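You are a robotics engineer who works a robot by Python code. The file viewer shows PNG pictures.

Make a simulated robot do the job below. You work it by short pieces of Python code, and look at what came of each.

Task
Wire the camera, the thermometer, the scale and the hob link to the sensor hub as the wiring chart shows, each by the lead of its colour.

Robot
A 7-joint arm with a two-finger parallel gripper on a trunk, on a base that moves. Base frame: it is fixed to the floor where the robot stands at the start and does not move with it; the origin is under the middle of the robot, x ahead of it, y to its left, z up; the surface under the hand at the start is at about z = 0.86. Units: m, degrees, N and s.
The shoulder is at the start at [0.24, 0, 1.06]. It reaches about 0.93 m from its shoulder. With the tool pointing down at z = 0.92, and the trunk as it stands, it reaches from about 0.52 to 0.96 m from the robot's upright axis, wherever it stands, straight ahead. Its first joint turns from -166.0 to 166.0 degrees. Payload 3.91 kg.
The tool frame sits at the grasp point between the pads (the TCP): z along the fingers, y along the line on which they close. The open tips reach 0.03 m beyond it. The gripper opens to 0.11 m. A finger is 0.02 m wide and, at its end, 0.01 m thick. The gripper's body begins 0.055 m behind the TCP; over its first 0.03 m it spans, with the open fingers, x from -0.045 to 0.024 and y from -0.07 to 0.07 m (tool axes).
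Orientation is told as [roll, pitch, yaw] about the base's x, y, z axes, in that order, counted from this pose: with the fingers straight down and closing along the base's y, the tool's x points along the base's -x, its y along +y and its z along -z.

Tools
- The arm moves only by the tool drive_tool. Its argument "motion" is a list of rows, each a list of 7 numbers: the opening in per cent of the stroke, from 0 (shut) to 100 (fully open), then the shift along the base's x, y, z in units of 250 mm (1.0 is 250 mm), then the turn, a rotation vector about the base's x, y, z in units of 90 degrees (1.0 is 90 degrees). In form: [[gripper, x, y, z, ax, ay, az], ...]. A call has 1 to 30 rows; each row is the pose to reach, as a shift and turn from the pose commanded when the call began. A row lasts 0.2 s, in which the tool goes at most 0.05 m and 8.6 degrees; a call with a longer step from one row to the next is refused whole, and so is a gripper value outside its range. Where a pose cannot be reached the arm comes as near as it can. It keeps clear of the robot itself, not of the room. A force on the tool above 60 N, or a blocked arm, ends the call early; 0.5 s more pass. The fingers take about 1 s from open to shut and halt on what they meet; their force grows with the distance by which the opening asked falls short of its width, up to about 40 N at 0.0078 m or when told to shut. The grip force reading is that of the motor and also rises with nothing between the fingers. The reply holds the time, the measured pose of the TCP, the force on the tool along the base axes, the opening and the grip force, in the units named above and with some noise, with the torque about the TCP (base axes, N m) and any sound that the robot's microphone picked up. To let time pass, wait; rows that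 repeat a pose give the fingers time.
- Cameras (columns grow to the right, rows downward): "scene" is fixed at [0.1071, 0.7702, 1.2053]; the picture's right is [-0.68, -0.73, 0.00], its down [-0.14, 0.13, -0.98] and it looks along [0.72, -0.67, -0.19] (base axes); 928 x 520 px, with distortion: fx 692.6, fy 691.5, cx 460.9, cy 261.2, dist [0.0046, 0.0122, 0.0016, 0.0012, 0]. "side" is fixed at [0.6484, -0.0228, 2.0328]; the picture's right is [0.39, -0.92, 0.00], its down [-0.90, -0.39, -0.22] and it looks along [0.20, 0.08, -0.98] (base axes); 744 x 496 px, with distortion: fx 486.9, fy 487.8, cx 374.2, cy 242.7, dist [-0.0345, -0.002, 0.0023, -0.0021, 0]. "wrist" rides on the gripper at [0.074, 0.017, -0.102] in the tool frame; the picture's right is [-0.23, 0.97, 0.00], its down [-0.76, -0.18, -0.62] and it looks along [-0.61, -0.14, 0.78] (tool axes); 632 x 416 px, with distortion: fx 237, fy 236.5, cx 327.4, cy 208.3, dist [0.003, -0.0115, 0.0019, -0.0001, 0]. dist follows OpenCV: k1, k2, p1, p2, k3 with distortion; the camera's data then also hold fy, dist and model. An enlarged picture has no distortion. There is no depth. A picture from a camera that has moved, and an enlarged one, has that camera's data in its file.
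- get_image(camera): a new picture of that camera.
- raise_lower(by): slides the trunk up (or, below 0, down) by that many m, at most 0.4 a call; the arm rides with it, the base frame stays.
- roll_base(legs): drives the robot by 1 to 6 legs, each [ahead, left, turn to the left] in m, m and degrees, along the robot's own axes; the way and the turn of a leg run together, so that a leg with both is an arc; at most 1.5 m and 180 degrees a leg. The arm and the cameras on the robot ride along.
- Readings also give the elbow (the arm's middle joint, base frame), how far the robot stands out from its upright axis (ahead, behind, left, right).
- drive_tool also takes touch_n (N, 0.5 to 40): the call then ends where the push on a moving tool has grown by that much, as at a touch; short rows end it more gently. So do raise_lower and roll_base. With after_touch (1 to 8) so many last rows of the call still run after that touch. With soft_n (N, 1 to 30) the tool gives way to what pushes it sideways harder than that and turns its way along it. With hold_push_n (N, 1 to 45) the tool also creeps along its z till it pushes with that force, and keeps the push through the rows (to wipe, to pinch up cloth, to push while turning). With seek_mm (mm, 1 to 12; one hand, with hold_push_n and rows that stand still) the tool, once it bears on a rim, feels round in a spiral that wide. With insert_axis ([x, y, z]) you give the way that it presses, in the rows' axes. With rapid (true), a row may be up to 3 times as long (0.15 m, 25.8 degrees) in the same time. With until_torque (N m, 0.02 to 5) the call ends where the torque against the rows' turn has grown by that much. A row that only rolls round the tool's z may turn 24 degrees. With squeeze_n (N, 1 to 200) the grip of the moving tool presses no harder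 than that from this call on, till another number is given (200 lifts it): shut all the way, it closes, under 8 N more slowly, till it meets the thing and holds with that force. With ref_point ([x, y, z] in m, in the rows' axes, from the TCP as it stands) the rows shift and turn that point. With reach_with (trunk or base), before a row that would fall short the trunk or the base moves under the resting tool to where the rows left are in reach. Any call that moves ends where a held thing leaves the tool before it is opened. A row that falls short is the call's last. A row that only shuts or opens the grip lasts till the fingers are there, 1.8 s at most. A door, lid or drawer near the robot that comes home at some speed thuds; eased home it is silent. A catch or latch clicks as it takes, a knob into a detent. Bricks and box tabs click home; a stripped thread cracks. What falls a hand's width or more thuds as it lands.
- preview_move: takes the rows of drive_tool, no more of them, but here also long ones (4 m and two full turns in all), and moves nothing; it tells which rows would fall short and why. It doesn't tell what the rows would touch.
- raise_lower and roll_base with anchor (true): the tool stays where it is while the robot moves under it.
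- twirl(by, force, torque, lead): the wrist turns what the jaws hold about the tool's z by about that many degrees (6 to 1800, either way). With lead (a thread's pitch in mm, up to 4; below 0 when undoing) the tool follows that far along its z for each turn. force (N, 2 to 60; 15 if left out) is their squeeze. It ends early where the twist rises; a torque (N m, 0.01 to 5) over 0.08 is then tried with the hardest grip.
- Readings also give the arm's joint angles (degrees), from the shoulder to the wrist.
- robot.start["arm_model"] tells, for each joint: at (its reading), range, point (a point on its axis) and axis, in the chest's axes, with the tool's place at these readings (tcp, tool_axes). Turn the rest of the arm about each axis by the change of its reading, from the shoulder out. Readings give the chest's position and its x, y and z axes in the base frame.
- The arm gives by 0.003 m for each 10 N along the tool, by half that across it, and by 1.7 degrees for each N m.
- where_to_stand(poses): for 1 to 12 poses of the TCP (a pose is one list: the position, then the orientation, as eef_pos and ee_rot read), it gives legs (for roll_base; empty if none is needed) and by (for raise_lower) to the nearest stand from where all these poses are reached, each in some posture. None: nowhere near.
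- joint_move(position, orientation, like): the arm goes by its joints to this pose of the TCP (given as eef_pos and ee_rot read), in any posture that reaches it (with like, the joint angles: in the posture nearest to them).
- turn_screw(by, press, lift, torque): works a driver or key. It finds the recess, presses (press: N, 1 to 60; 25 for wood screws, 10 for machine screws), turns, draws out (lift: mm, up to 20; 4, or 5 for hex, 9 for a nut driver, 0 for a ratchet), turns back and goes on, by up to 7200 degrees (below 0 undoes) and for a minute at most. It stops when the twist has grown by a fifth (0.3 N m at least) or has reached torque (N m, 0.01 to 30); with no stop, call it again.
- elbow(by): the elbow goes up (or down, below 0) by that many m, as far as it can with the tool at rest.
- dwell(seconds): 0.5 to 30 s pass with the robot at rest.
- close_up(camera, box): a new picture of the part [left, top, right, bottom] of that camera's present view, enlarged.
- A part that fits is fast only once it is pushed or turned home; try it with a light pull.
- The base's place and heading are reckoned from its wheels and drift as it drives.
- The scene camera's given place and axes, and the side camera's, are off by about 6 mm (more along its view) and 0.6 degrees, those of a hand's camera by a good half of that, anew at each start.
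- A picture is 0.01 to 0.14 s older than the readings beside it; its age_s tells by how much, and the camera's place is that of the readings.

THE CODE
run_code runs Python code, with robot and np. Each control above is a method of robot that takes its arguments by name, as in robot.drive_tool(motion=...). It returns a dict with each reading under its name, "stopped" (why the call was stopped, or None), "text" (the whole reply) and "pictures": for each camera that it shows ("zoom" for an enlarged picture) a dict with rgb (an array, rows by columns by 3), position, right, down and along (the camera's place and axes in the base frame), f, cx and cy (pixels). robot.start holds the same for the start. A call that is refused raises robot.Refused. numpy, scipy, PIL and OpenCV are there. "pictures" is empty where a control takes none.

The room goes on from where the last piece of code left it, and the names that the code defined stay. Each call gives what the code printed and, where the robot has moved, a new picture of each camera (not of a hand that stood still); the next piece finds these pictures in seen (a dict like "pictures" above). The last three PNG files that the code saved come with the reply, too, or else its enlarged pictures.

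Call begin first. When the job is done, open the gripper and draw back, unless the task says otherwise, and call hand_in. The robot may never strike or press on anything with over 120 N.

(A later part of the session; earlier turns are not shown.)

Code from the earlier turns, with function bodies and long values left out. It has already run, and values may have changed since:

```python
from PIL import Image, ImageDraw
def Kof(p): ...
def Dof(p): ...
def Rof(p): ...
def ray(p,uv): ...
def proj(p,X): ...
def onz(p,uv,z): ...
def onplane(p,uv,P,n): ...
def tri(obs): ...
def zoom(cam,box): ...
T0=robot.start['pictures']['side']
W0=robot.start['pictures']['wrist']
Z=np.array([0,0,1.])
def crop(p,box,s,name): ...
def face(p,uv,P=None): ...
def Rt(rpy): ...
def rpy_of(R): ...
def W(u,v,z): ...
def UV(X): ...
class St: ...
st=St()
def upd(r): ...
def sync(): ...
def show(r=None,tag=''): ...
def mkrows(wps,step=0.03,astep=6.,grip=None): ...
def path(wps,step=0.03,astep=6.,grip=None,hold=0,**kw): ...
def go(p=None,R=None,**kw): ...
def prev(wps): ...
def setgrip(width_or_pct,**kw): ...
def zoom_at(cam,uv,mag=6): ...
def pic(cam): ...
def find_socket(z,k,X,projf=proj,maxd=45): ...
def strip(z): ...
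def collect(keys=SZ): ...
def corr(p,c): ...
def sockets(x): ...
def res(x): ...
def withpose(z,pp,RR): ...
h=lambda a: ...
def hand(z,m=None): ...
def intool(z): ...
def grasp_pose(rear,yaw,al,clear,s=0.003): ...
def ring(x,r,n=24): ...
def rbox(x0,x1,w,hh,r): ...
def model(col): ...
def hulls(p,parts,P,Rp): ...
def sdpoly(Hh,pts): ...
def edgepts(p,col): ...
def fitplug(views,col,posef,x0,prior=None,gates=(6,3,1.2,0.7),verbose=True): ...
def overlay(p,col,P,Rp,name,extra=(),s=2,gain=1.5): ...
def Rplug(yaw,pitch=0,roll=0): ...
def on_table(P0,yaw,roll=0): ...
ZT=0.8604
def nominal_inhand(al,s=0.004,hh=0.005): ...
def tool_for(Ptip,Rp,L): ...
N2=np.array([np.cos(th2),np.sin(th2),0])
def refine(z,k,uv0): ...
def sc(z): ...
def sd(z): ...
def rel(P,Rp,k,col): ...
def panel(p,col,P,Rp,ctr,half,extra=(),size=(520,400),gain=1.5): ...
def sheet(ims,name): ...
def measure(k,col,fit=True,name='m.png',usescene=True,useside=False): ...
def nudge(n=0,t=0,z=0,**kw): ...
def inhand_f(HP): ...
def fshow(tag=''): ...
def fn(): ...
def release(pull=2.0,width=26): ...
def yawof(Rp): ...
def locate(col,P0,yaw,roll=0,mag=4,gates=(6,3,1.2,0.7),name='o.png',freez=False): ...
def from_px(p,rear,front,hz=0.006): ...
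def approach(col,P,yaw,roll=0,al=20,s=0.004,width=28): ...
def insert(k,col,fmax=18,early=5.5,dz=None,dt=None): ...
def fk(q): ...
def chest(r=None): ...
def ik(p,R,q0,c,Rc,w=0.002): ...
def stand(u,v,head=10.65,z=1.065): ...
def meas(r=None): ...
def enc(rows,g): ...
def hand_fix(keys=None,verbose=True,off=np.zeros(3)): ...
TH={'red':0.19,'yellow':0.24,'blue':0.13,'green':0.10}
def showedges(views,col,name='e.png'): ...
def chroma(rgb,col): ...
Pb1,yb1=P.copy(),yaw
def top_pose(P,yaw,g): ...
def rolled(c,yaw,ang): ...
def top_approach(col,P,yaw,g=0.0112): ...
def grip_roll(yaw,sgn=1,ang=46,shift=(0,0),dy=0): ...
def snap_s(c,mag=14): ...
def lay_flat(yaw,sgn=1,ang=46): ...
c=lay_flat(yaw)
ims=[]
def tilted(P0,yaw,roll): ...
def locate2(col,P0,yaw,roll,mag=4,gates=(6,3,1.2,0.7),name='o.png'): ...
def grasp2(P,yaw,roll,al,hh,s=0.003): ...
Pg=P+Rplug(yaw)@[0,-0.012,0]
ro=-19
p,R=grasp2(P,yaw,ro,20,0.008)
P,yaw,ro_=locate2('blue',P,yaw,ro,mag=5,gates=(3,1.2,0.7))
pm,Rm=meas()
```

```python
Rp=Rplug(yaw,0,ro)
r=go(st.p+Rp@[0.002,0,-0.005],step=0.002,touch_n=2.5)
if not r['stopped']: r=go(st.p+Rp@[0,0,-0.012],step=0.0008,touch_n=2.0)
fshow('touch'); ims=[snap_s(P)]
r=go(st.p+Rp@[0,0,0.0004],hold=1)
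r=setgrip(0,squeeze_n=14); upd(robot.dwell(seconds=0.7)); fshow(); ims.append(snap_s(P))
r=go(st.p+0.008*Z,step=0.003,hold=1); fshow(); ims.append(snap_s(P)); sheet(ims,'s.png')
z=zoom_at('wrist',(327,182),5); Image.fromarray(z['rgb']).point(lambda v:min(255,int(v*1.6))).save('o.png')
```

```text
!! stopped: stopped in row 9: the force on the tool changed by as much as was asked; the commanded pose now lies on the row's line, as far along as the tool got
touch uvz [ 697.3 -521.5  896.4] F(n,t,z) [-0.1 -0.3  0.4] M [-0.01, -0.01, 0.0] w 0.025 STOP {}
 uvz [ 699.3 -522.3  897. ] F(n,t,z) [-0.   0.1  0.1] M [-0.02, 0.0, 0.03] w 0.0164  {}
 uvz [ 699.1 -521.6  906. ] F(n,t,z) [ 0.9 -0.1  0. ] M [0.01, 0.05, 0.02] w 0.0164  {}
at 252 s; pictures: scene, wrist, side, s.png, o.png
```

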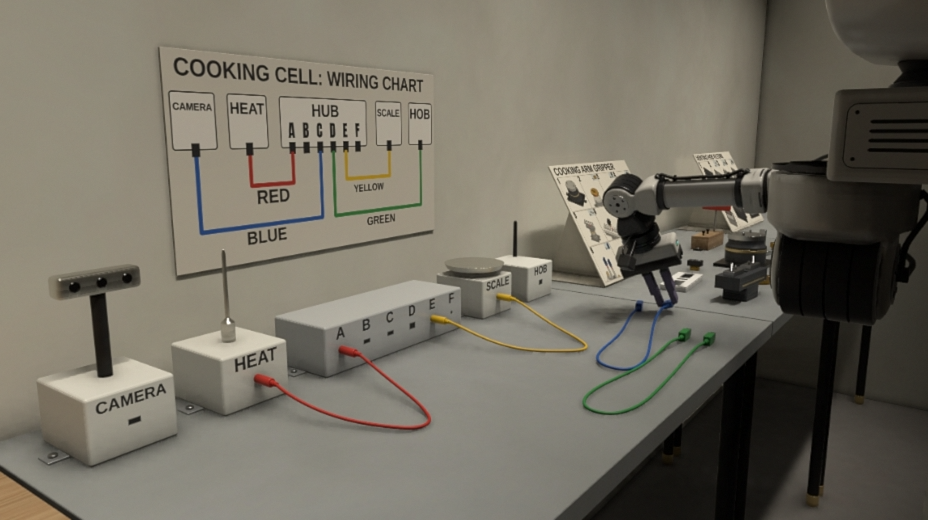

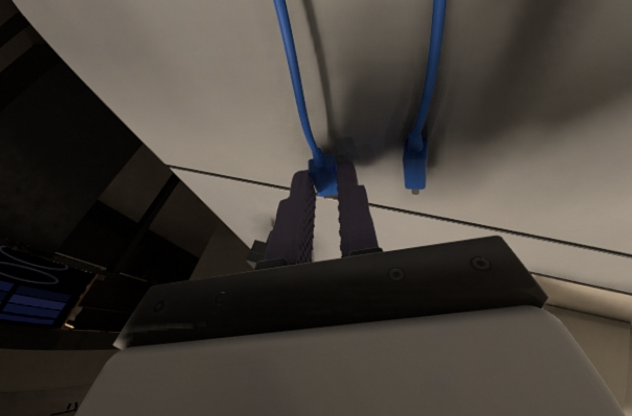

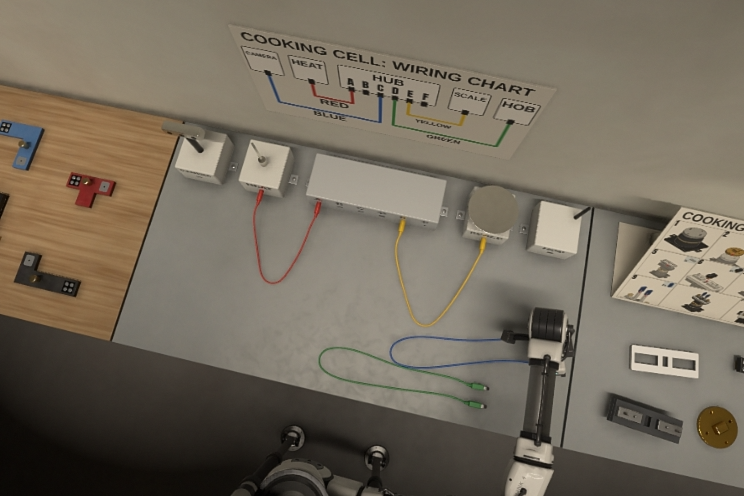

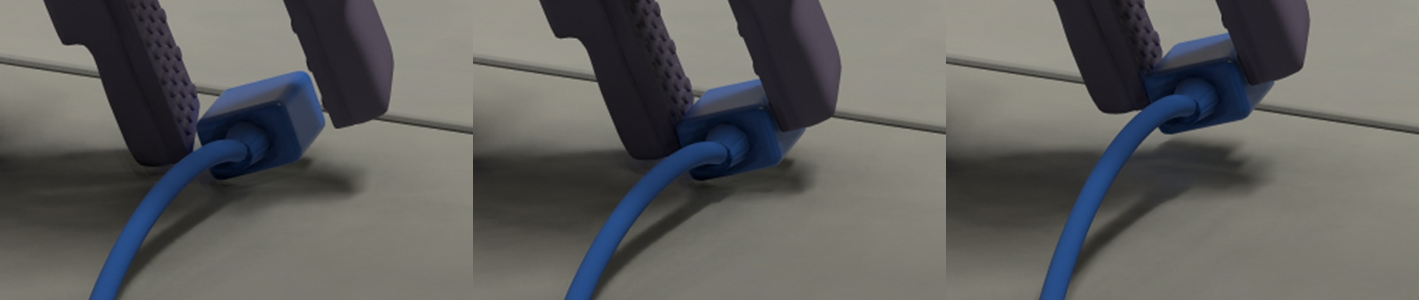

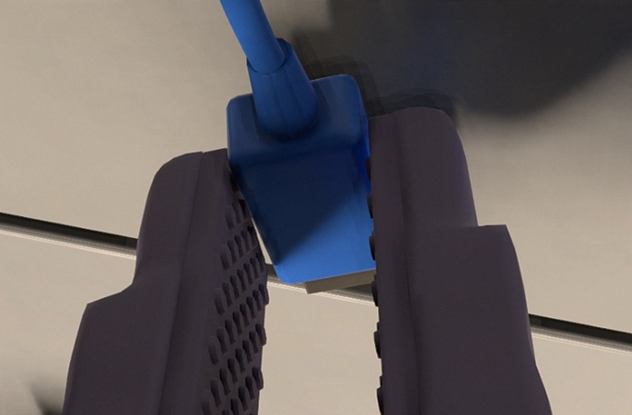

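```python
c=st.p+st.R@[0.01,0,0.03]; R=Rt([0,-20,yaw]); 
r=go(c+0.002*Z-0.006*N2-R@[0.01,0,0.03],R,step=0.003,astep=3,hold=1); ims=[snap_s(P)]
r=go(st.p-0.02*Z,step=0.001,touch_n=2.0); fshow('touch'); ims.append(snap_s(P)); pm,Rm=meas(); print((pm+Rm@[0.01,0,0.03])[2]-ZT)
r=setgrip(26); upd(robot.dwell(seconds=0.5)); ims.append(snap_s(P))
r=go(st.p+0.03*Z,step=0.006,hold=2); ims.append(snap_s(P)); sheet(ims,'s.png')
Pb2,yb2=P-0.006*N2,yaw
```

```text
!! stopped: stopped in row 16: the force on the tool changed by as much as was asked; the commanded pose now lies on the row's line, as far along as the tool got
touch uvz [ 681.6 -523.8  895.9] F(n,t,z) [0.  0.2 1.1] M [0.03, -0.01, 0.06] w 0.0164 STOP {}
0.0038939754459105247
at 261 s; pictures: scene, wrist, side, s.png
```

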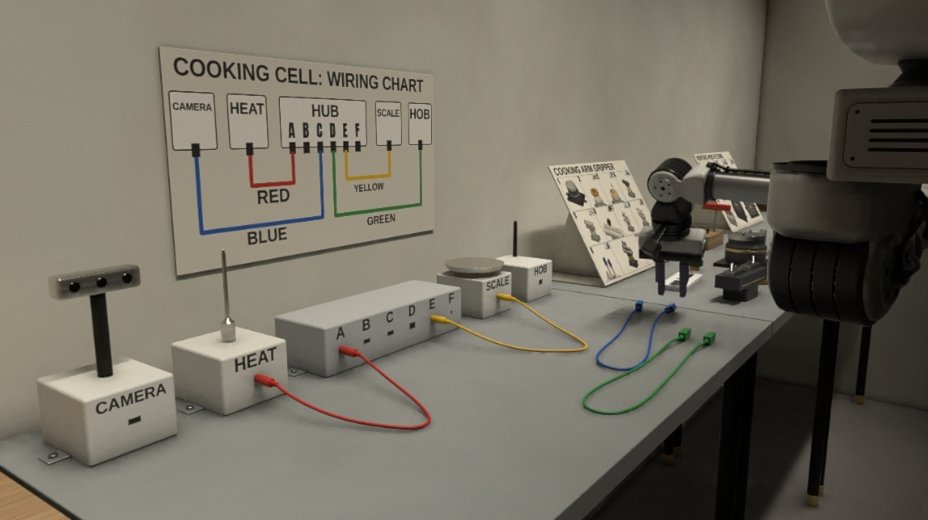

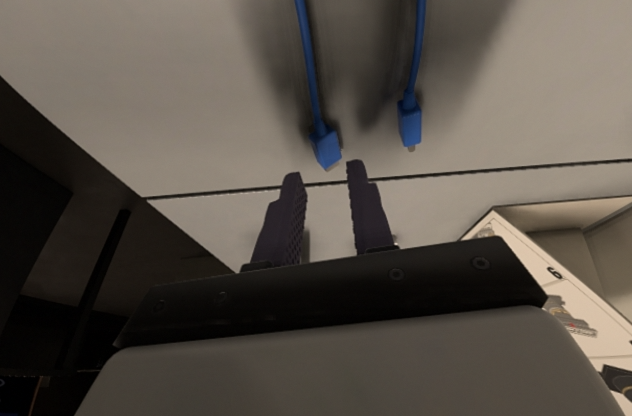

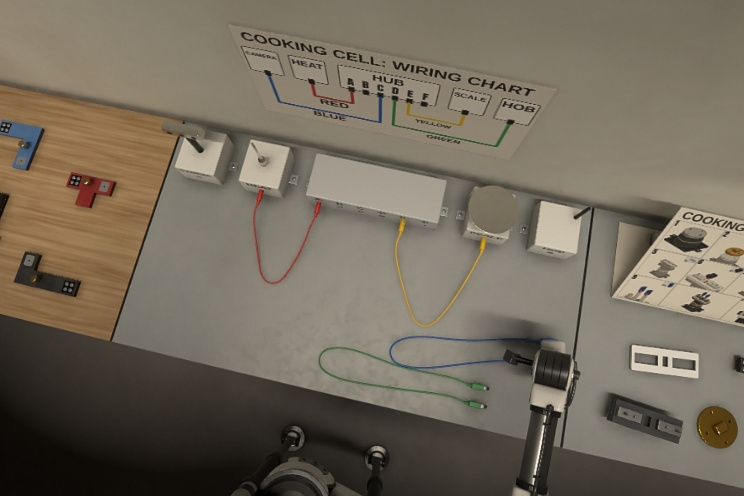

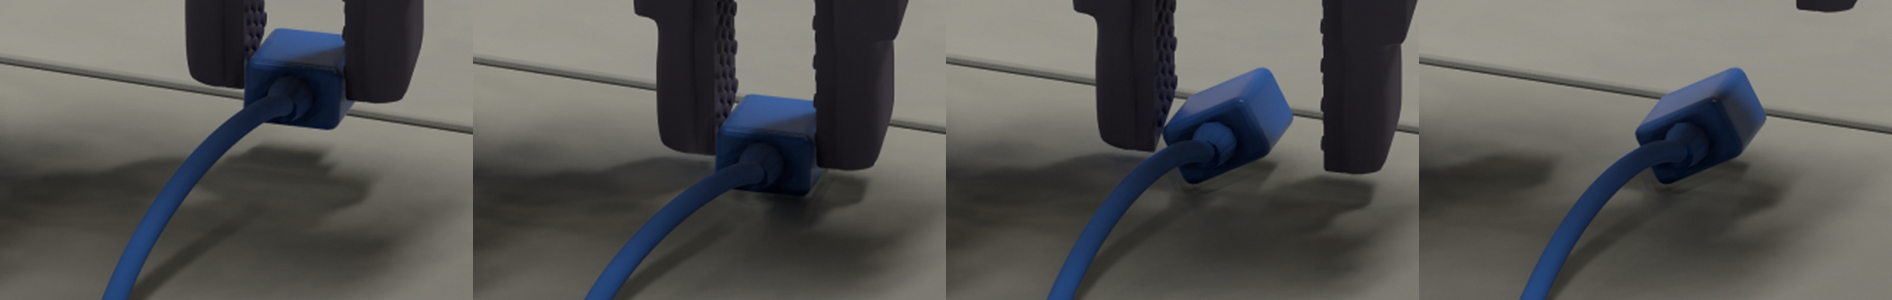

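```python
TH['blue']=0.15
r=go(st.p+0.015*Z,step=0.01)
P,yaw=top_approach('blue',Pb1,yb1,g=0.0118)
c=st.p+st.R@[0,0,0.03]
prev([rolled(c+0.014*Z,yaw,0),rolled(c+0.014*Z,yaw,-46),rolled(c,yaw,-46)])
```

```text
t 262.8 uvz [ 0.743  -0.5177  0.92  ] rot [0.1, 0.3, -64.3] F(uvz) [ 0.7 -0.2 -1. ] M [0.01, 0.0, 0.01] w 0.0282 gf 0.0 q [87.9, 92.1, -83.2, 76.2, 90.7, -97.1, 63.4]  
fit [-0.43  0.63 -0.12] n [286] rms mm 0.29
 uvz [ 744.  -519.   902.4] F(n,t,z) [0.5 0.  0.1] M [0.01, -0.01, 0.02] w 0.0282  {}
fit [ 1.19 -1.14  0.07] n [336] rms mm 0.29
tips-rear mm [13.8  0.3  4. ] yaw diff -0.4
every row is in reach
at 264 s; pictures: scene, wrist, side, o.png, s.png
```

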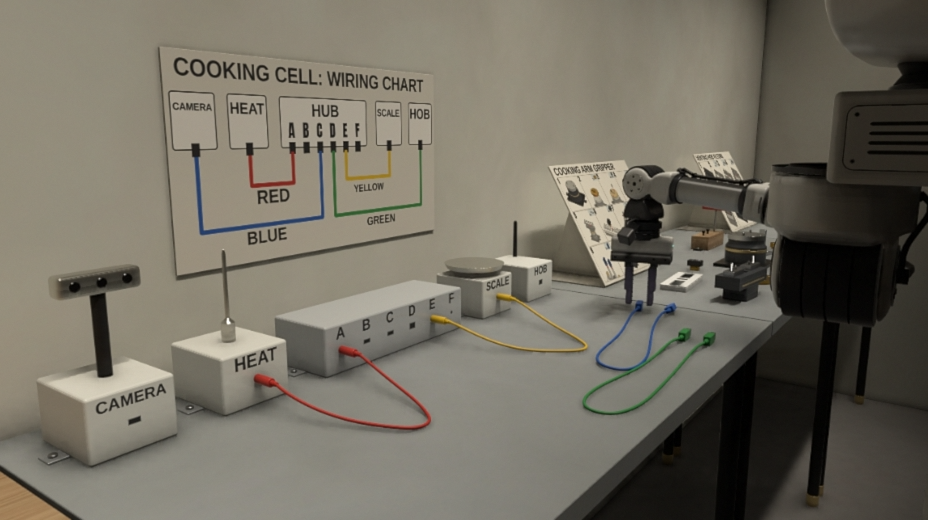

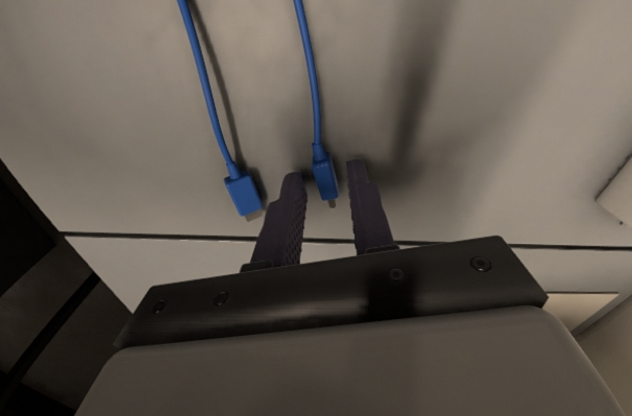

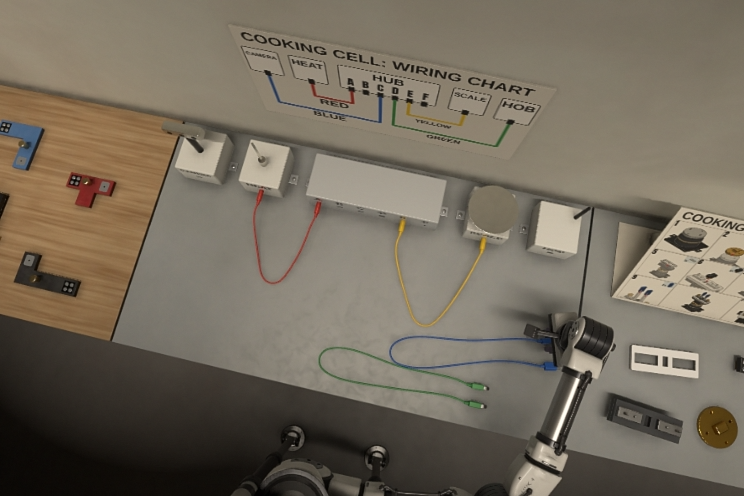

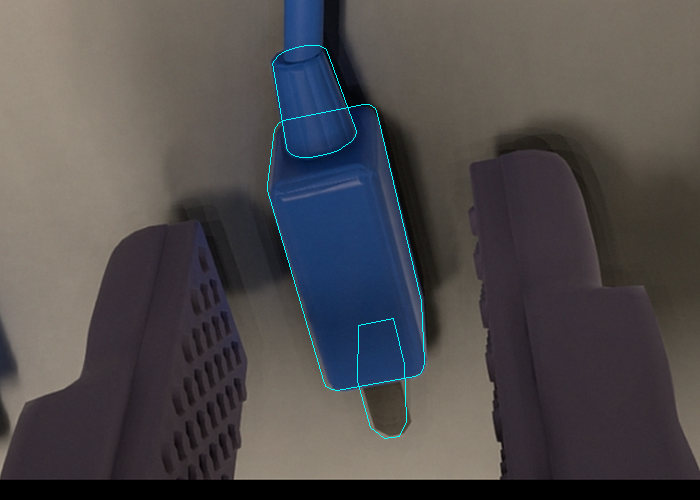

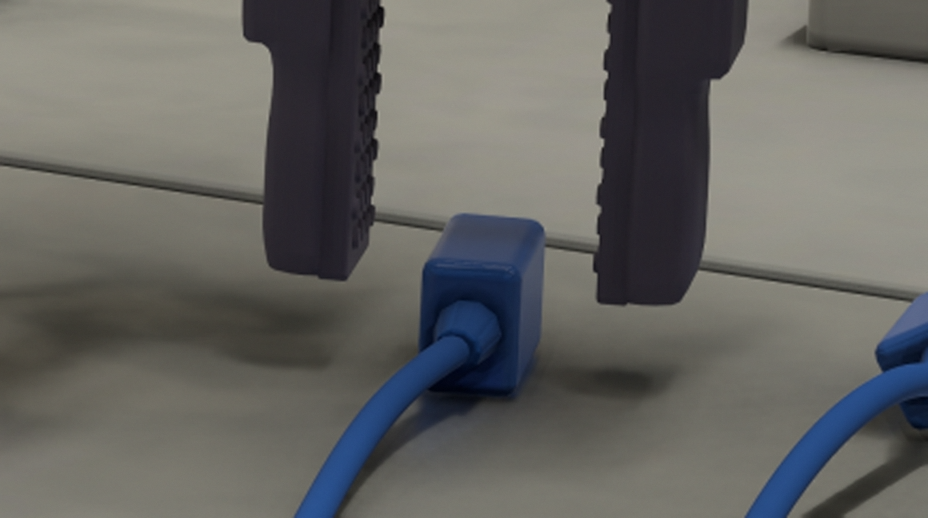

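```python
r=go(st.p-0.0008*Z,hold=1)
grip_roll(yaw,-1,46,(0,0)); snap_s(P-0.025*N2,10).save('s.png')
```

```text
t 268.2 uvz [ 0.7442 -0.5183  0.9007] rot [-0.1, 0.2, -64.6] F(uvz) [ 0.5 -0.8  0.2] M [-0.03, 0.0, -0.02] w 0.0112 gf 15.5 q [88.2, 91.4, -85.0, 76.7, 90.4, -95.3, 63.9]  
 t 271.7 uvz [ 0.7647 -0.5141  0.9071] rot [-46.0, 0.2, -64.6] F(uvz) [0.3 0.3 0.2] M [0.02, -0.03, 0.05] w 0.0112 gf 16.1 q [55.3, 100.4, -122.3, 43.1, 95.2, -115.3, 53.3]  
[0.6364, -0.2191, 1.1128]
at 272 s; pictures: scene, wrist, side, s.png
```

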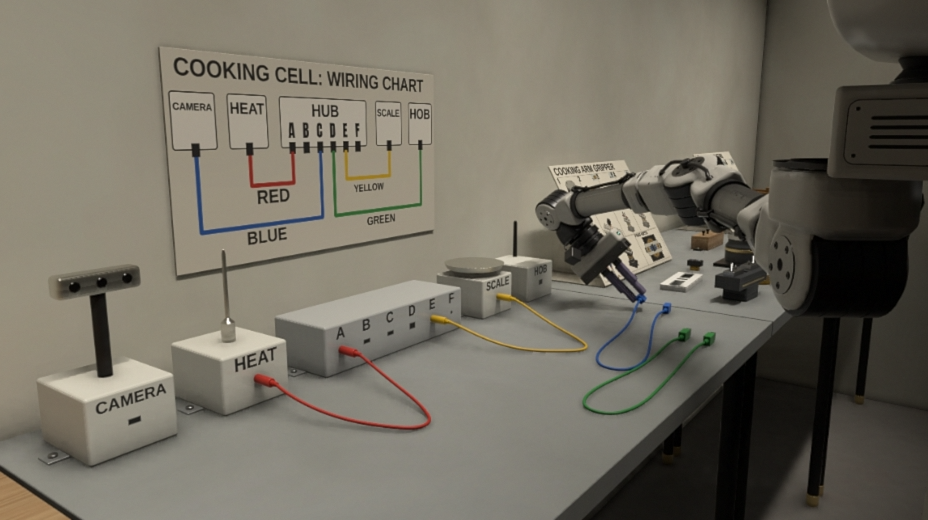

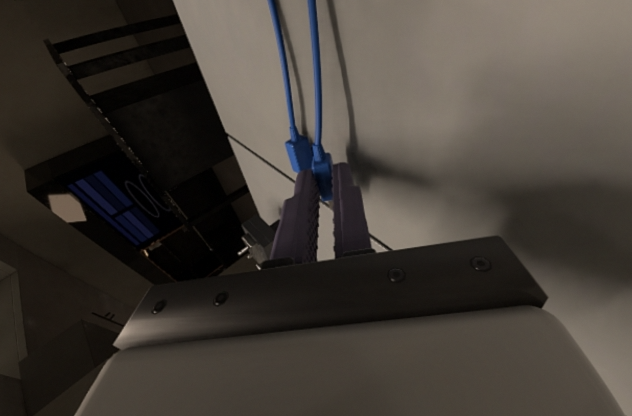

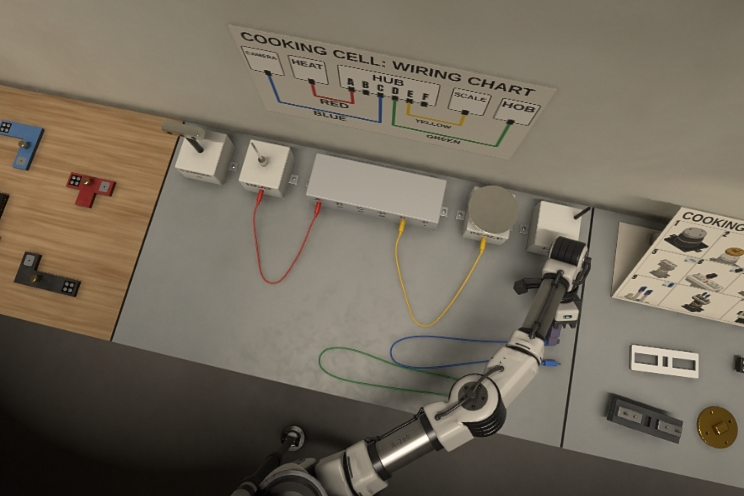

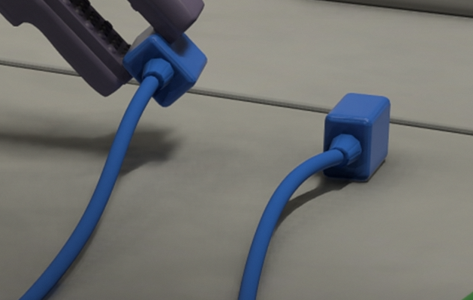

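```python
print('green loop',[UV(onz(sd(T0),uv,ZT)) for uv in [(319,360),(335,347),(380,358)]],'red',UV(onz(sd(T0),(273,283),ZT)),'yellow',UV(onz(sd(T0),(425,326),ZT)))
c=st.p+st.R@[0,0,0.03]
r=path([rolled(c+0.005*Z,yaw,a) for a in np.linspace(-41,0,9)],step=0.02,astep=5.5)
H_=ZT+0.065
wps=[rolled(W(0.75,-0.52,H_),yaw,0),rolled(W(0.80,-0.46,H_),5,0),rolled(W(0.80,-0.35,H_),70,0),rolled(W(0.78,-0.18,H_),95,0),rolled(W(0.70,0.0,H_),100,0),rolled(W(0.675,0.025,ZT+0.03),100,0)]
prev(wps)
r=path(wps[:4],step=0.015,astep=5,hold=1); show()
```

```text
green loop [array([ 0.5873, -0.009 ,  0.8604]), array([ 0.6244, -0.0385,  0.8604]), array([ 0.6229, -0.1471,  0.8604])] red [0.7383 0.1433 0.8604] yellow [ 0.7182 -0.2353  0.8604]
every row is in reach
 t 283.3 uvz [ 0.7786 -0.1788  0.9565] rot [0.0, 0.0, 95.3] F(uvz) [-0.2  0.4 -0.4] M [0.0, -0.02, 0.01] w 0.0112 gf 15.5 q [74.9, 103.8, -84.0, 114.0, 104.9, -89.7, -44.9]
at 283 s; pictures: scene, wrist, side
```

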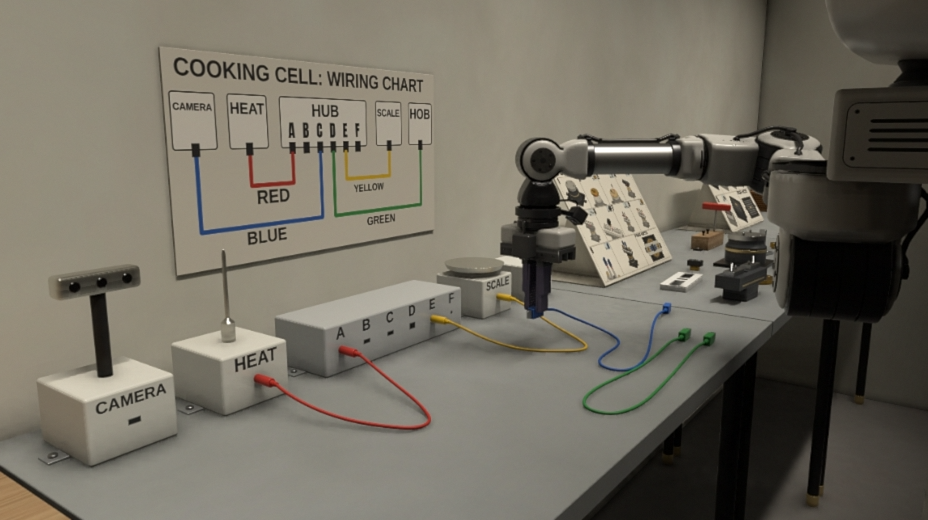

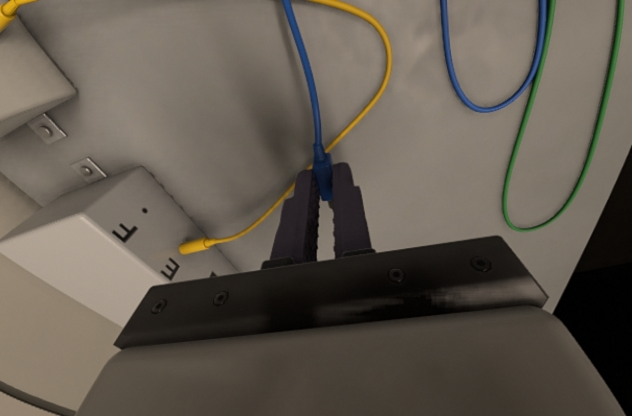

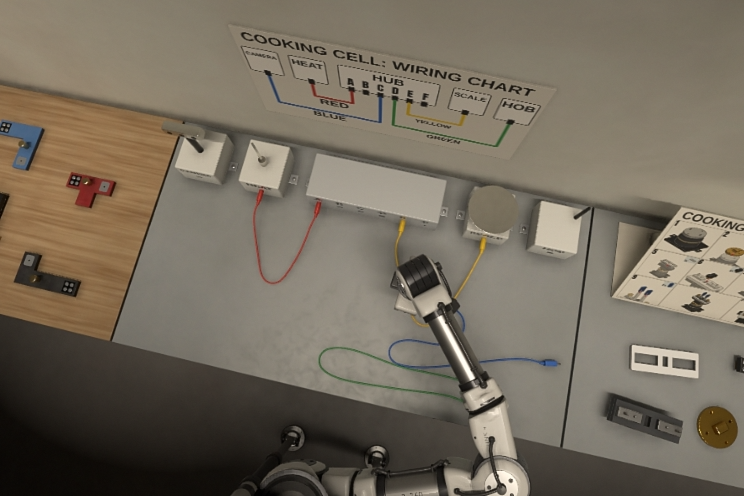

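```python
r=path([rolled(W(0.71,0.0,H_),100,0),rolled(W(0.685,0.07,ZT+0.04),100,0),rolled(W(0.685,0.06,ZT+0.02),100,0)],step=0.015,hold=1); show()
r=go(st.p-0.015*Z,step=0.001,touch_n=2); fshow()
r=setgrip(24); upd(robot.dwell(seconds=0.5))
r=go(st.p+0.05*Z,step=0.01,hold=1); show()
```

```text
t 288.0 uvz [0.6824 0.0612 0.9113] rot [-0.2, 0.2, 100.2] F(uvz) [-0.1  0.1 -0.9] M [-0.03, -0.01, -0.01] w 0.0112 gf 16.3 q [48.1, 104.3, -87.1, 132.9, 102.4, -82.7, -5.2]  
!! stopped: stopped in row 12: the force on the tool changed by as much as was asked; the commanded pose now lies on the row's line, as far along as the tool got
 uvz [681.9  62.2 900.6] F(n,t,z) [-0.7  0.   0.6] M [0.02, 0.01, 0.0] w 0.0112 STOP {}
 t 293.6 uvz [0.6813 0.06   0.9523] rot [-0.2, 0.3, 100.0] F(uvz) [-0.5 -0.4 -0.2] M [-0.02, 0.0, -0.01] w 0.0264 gf 0.0 q [49.0, 106.5, -80.9, 131.6, 108.2, -85.9, -6.2]
at 294 s; pictures: scene, wrist, side
```

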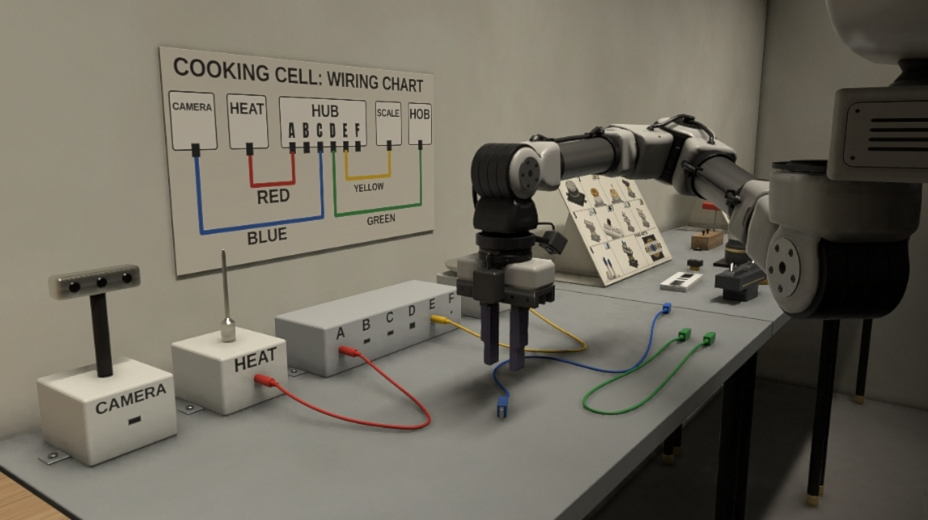

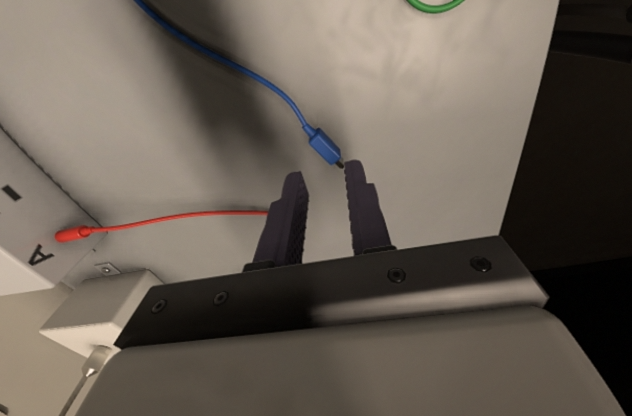

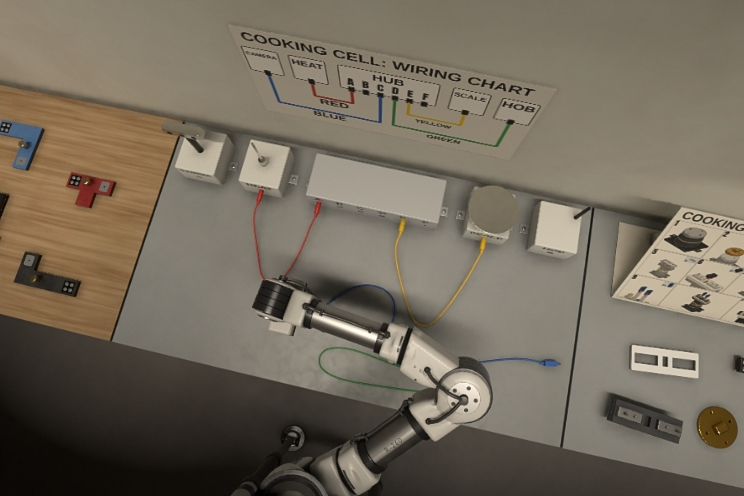

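```python
P,yaw=from_px(sd(seen['side']),(545,363),(555,363.3),0.012); print(UV(P),yaw)
r=path([rolled(W(0.72,-0.15,ZT+0.1),40,0),rolled(W(0.70,-0.45,ZT+0.1),-50,0),rolled(np.r_[P[:2],ZT+0.06],yaw,0)],step=0.03,astep=7,hold=2)
P,yaw=locate('blue',P,yaw,roll=90,gates=(10,6,3,1.2,0.7)); print(UV(P),yaw)
P,yaw=top_approach('blue',P,yaw,g=0.0112)
```

```text
[ 0.6948 -0.5242  0.8724] -68.68403299395216
fit [ 1.29  5.29 -1.74] n [298] rms mm 0.32
[ 0.697  -0.5192  0.8684] -70.42429686318454
 t 300.3 uvz [ 0.6946 -0.5321  0.9223] rot [0.0, 0.0, -70.4] F(uvz) [ 0.  -0.4  0.1] M [0.0, -0.01, 0.0] w 0.0315 gf 0.0 q [95.3, 102.7, -95.5, 81.9, 103.3, -86.5, 66.6]  
fit [-1.97 -1.76  1.01] n [439] rms mm 0.29
 uvz [ 695.1 -535.3  903.6] F(n,t,z) [ 0.2 -0.   0.5] M [0.0, -0.01, 0.03] w 0.0289  {}
fit [0.63 0.24 0.23] n [290] rms mm 0.16
tips-rear mm [16.2  0.5  5.2] yaw diff 0.2
at 302 s; pictures: scene, wrist, side, o.png, s.png
```

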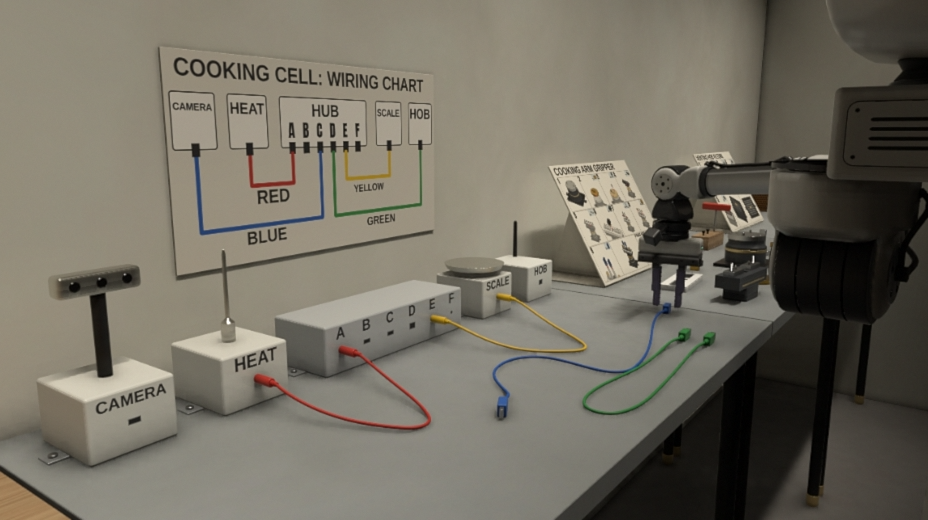

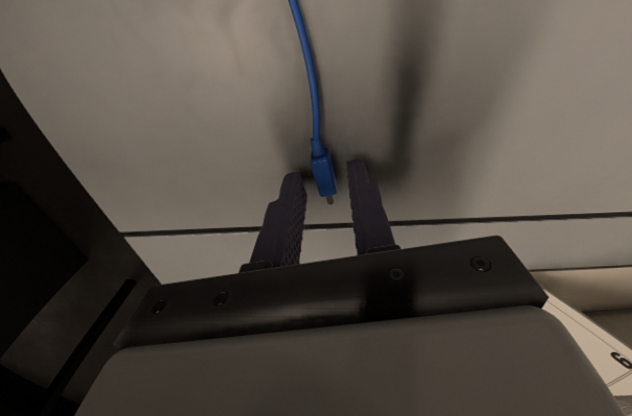

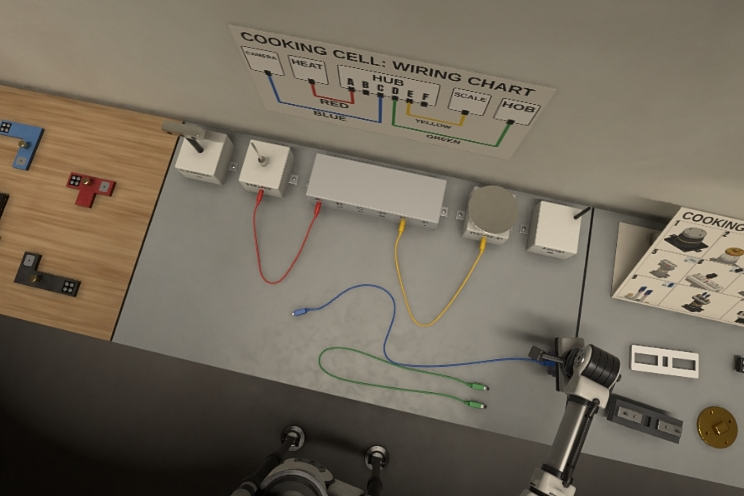

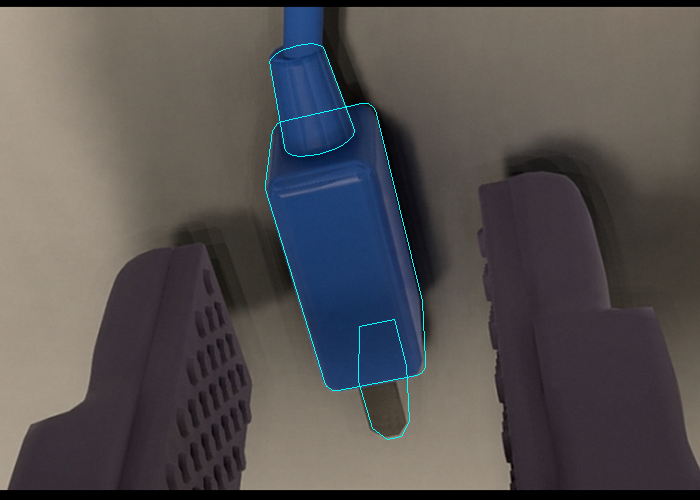

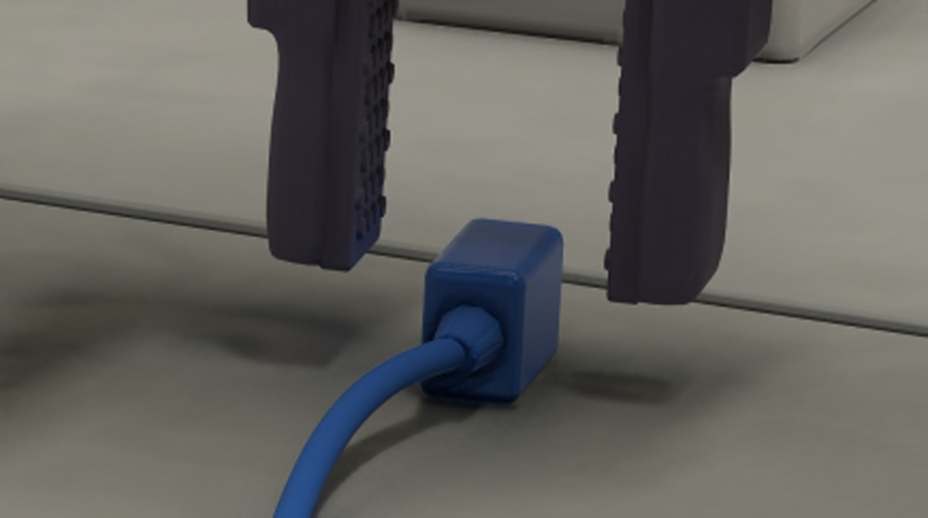

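```python
r=go(st.p+Rplug(yaw)@[-0.002,-0.0004,-0.0019],hold=2); sync(); im0=snap_s(P,16)
grip_roll(yaw,1,46,(0,0)); c=lay_flat(yaw)
ims=[im0]
r=go(st.p+0.005*Z,step=0.0006,hold=2); ims.append(snap_s(c))
r=go(st.p+0.012*Z,step=0.003,hold=2); upd(robot.dwell(seconds=1)); ims.append(snap_s(c)); sheet(ims,'s2.png')
```

```text
t 305.6 uvz [ 0.6932 -0.533   0.9018] rot [0.3, 0.3, -69.4] F(uvz) [-0.2 -0.3 -0.2] M [-0.01, 0.0, -0.04] w 0.0112 gf 15.2 q [95.6, 101.1, -96.8, 82.5, 102.2, -84.6, 65.6]  
 t 309.4 uvz [ 0.6735 -0.5359  0.9063] rot [45.9, -0.2, -69.5] F(uvz) [ 0.4 -0.9 -0.5] M [-0.01, -0.04, 0.03] w 0.0112 gf 14.9 q [117.3, 73.8, -77.3, 95.8, 101.4, -66.1, 52.3]  
[0.2904, -0.3337, 0.9725]
!! stopped: stopped in row 11: the force on the tool changed by as much as was asked; the commanded pose now lies on the row's line, as far along as the tool got
touch uvz [ 673.2 -536.1  892. ] F(n,t,z) [0.1 0.8 0.5] M [0.06, 0.0, 0.02] w 0.0112 STOP {}
tips above table 0.010722743294397707
open uvz [ 673.8 -536.7  894.3] F(n,t,z) [1.9 0.1 3.1] M [0.03, -0.11, 0.0] w 0.0154  {}
drag uvz [ 665.1 -537.3  892.7] F(n,t,z) [0.1 0.6 0.7] M [0.02, -0.01, -0.01] w 0.0129  {}
down uvz [ 664.2 -536.8  894.6] F(n,t,z) [-0.1  0.5  0.3] M [-0.01, 0.02, 0.0] w 0.013  {}
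at 323 s; pictures: scene, wrist, side, s.png, s2.png
```

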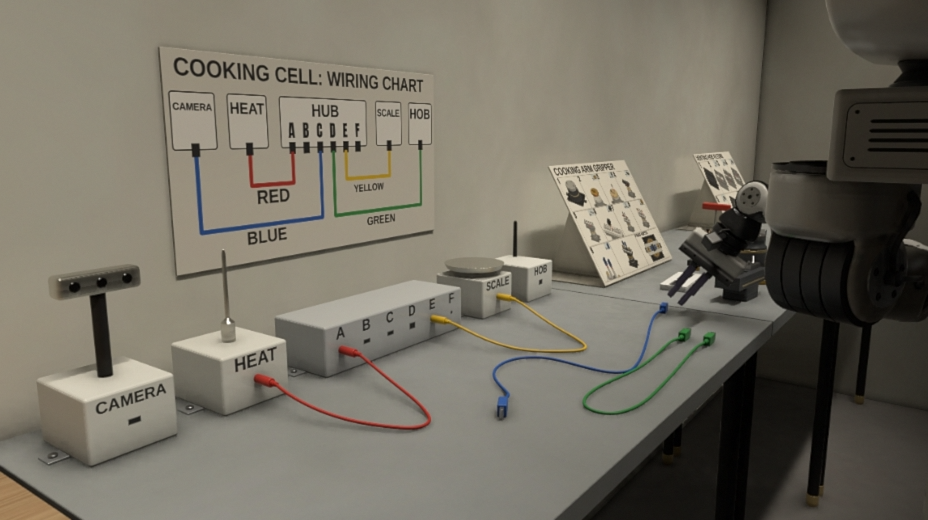

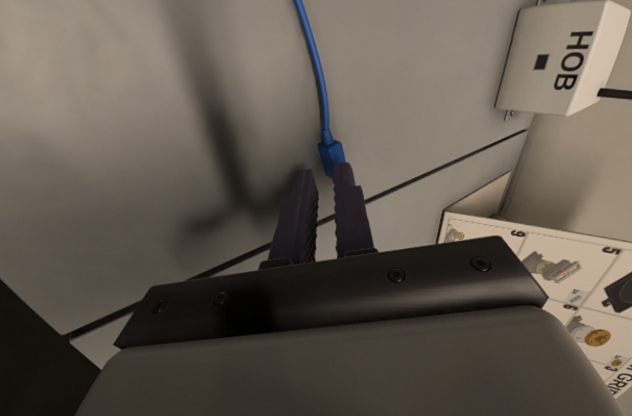

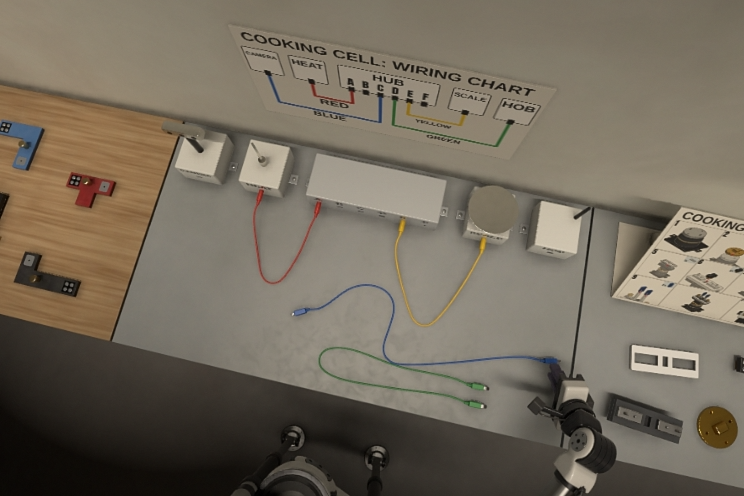

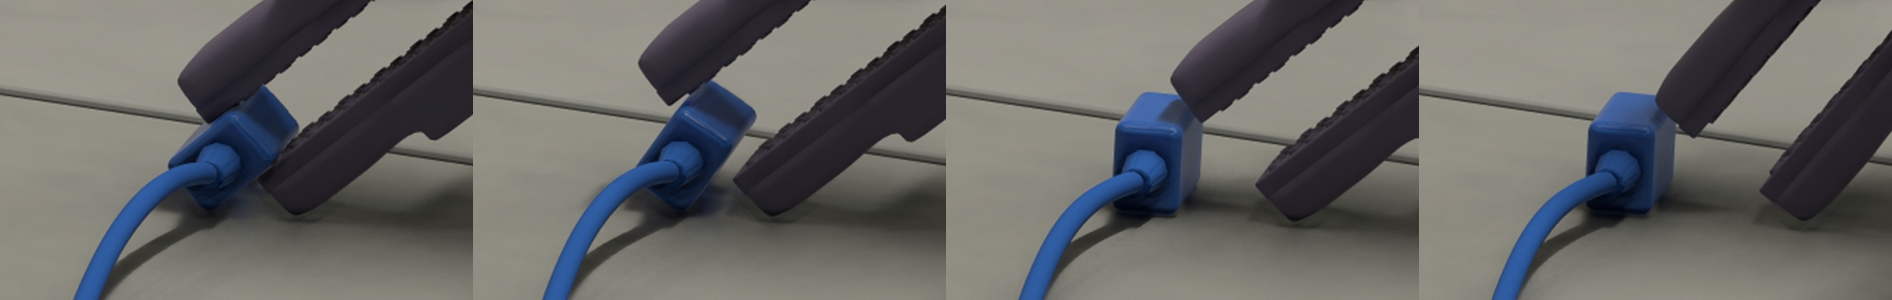

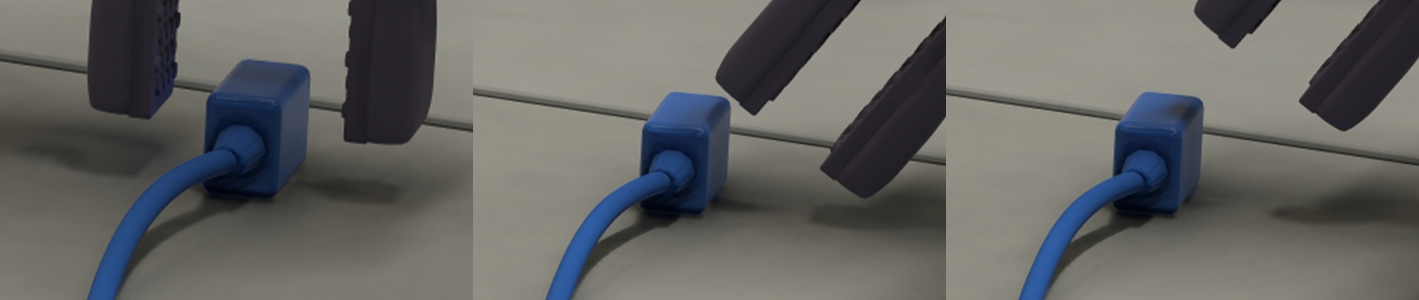

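```python
def rego(col,P,yaw,g=0.0108):
    c=st.p+st.R@[0,0,0.03]; ro=st.last['ee_rot'][0]
    r=path([(st.p+0.02*Z,st.R),rolled(np.r_[(P+0.014*Rplug(yaw)[:,0])[:2],ZT+0.05],yaw,0)],step=0.02,astep=6,grip=26,hold=2)
    P,yaw=locate(col,P,yaw,roll=90,gates=(10,6,3,1.2,0.7)); print(UV(P),yaw)
    return top_approach(col,P,yaw,g=g)
P,yaw=rego('blue',P+0.004*N2,yaw+4)
```

```text
fit [ 0.75  1.62 -3.74] n [364] rms mm 0.35
[ 0.7005 -0.519   0.8684] -68.91940104379658
 t 326.1 uvz [ 0.6993 -0.5319  0.9206] rot [-0.1, 0.1, -68.7] F(uvz) [-0.2 -0.1  0.3] M [-0.02, -0.03, 0.02] w 0.0292 gf 0.1 q [94.7, 95.2, -85.7, 80.7, 94.5, -95.2, 65.8]  
fit [0.39 0.89 0.36] n [286] rms mm 0.29
 uvz [ 700.2 -531.9  902.2] F(n,t,z) [0.4 0.1 0.1] M [-0.01, 0.02, 0.0] w 0.0292  {}
fit [ 0.55 -1.55  0.81] n [288] rms mm 0.28
tips-rear mm [13.3 -0.3  3.8] yaw diff 1.0
at 328 s; pictures: scene, wrist, side, o.png, s.png
```

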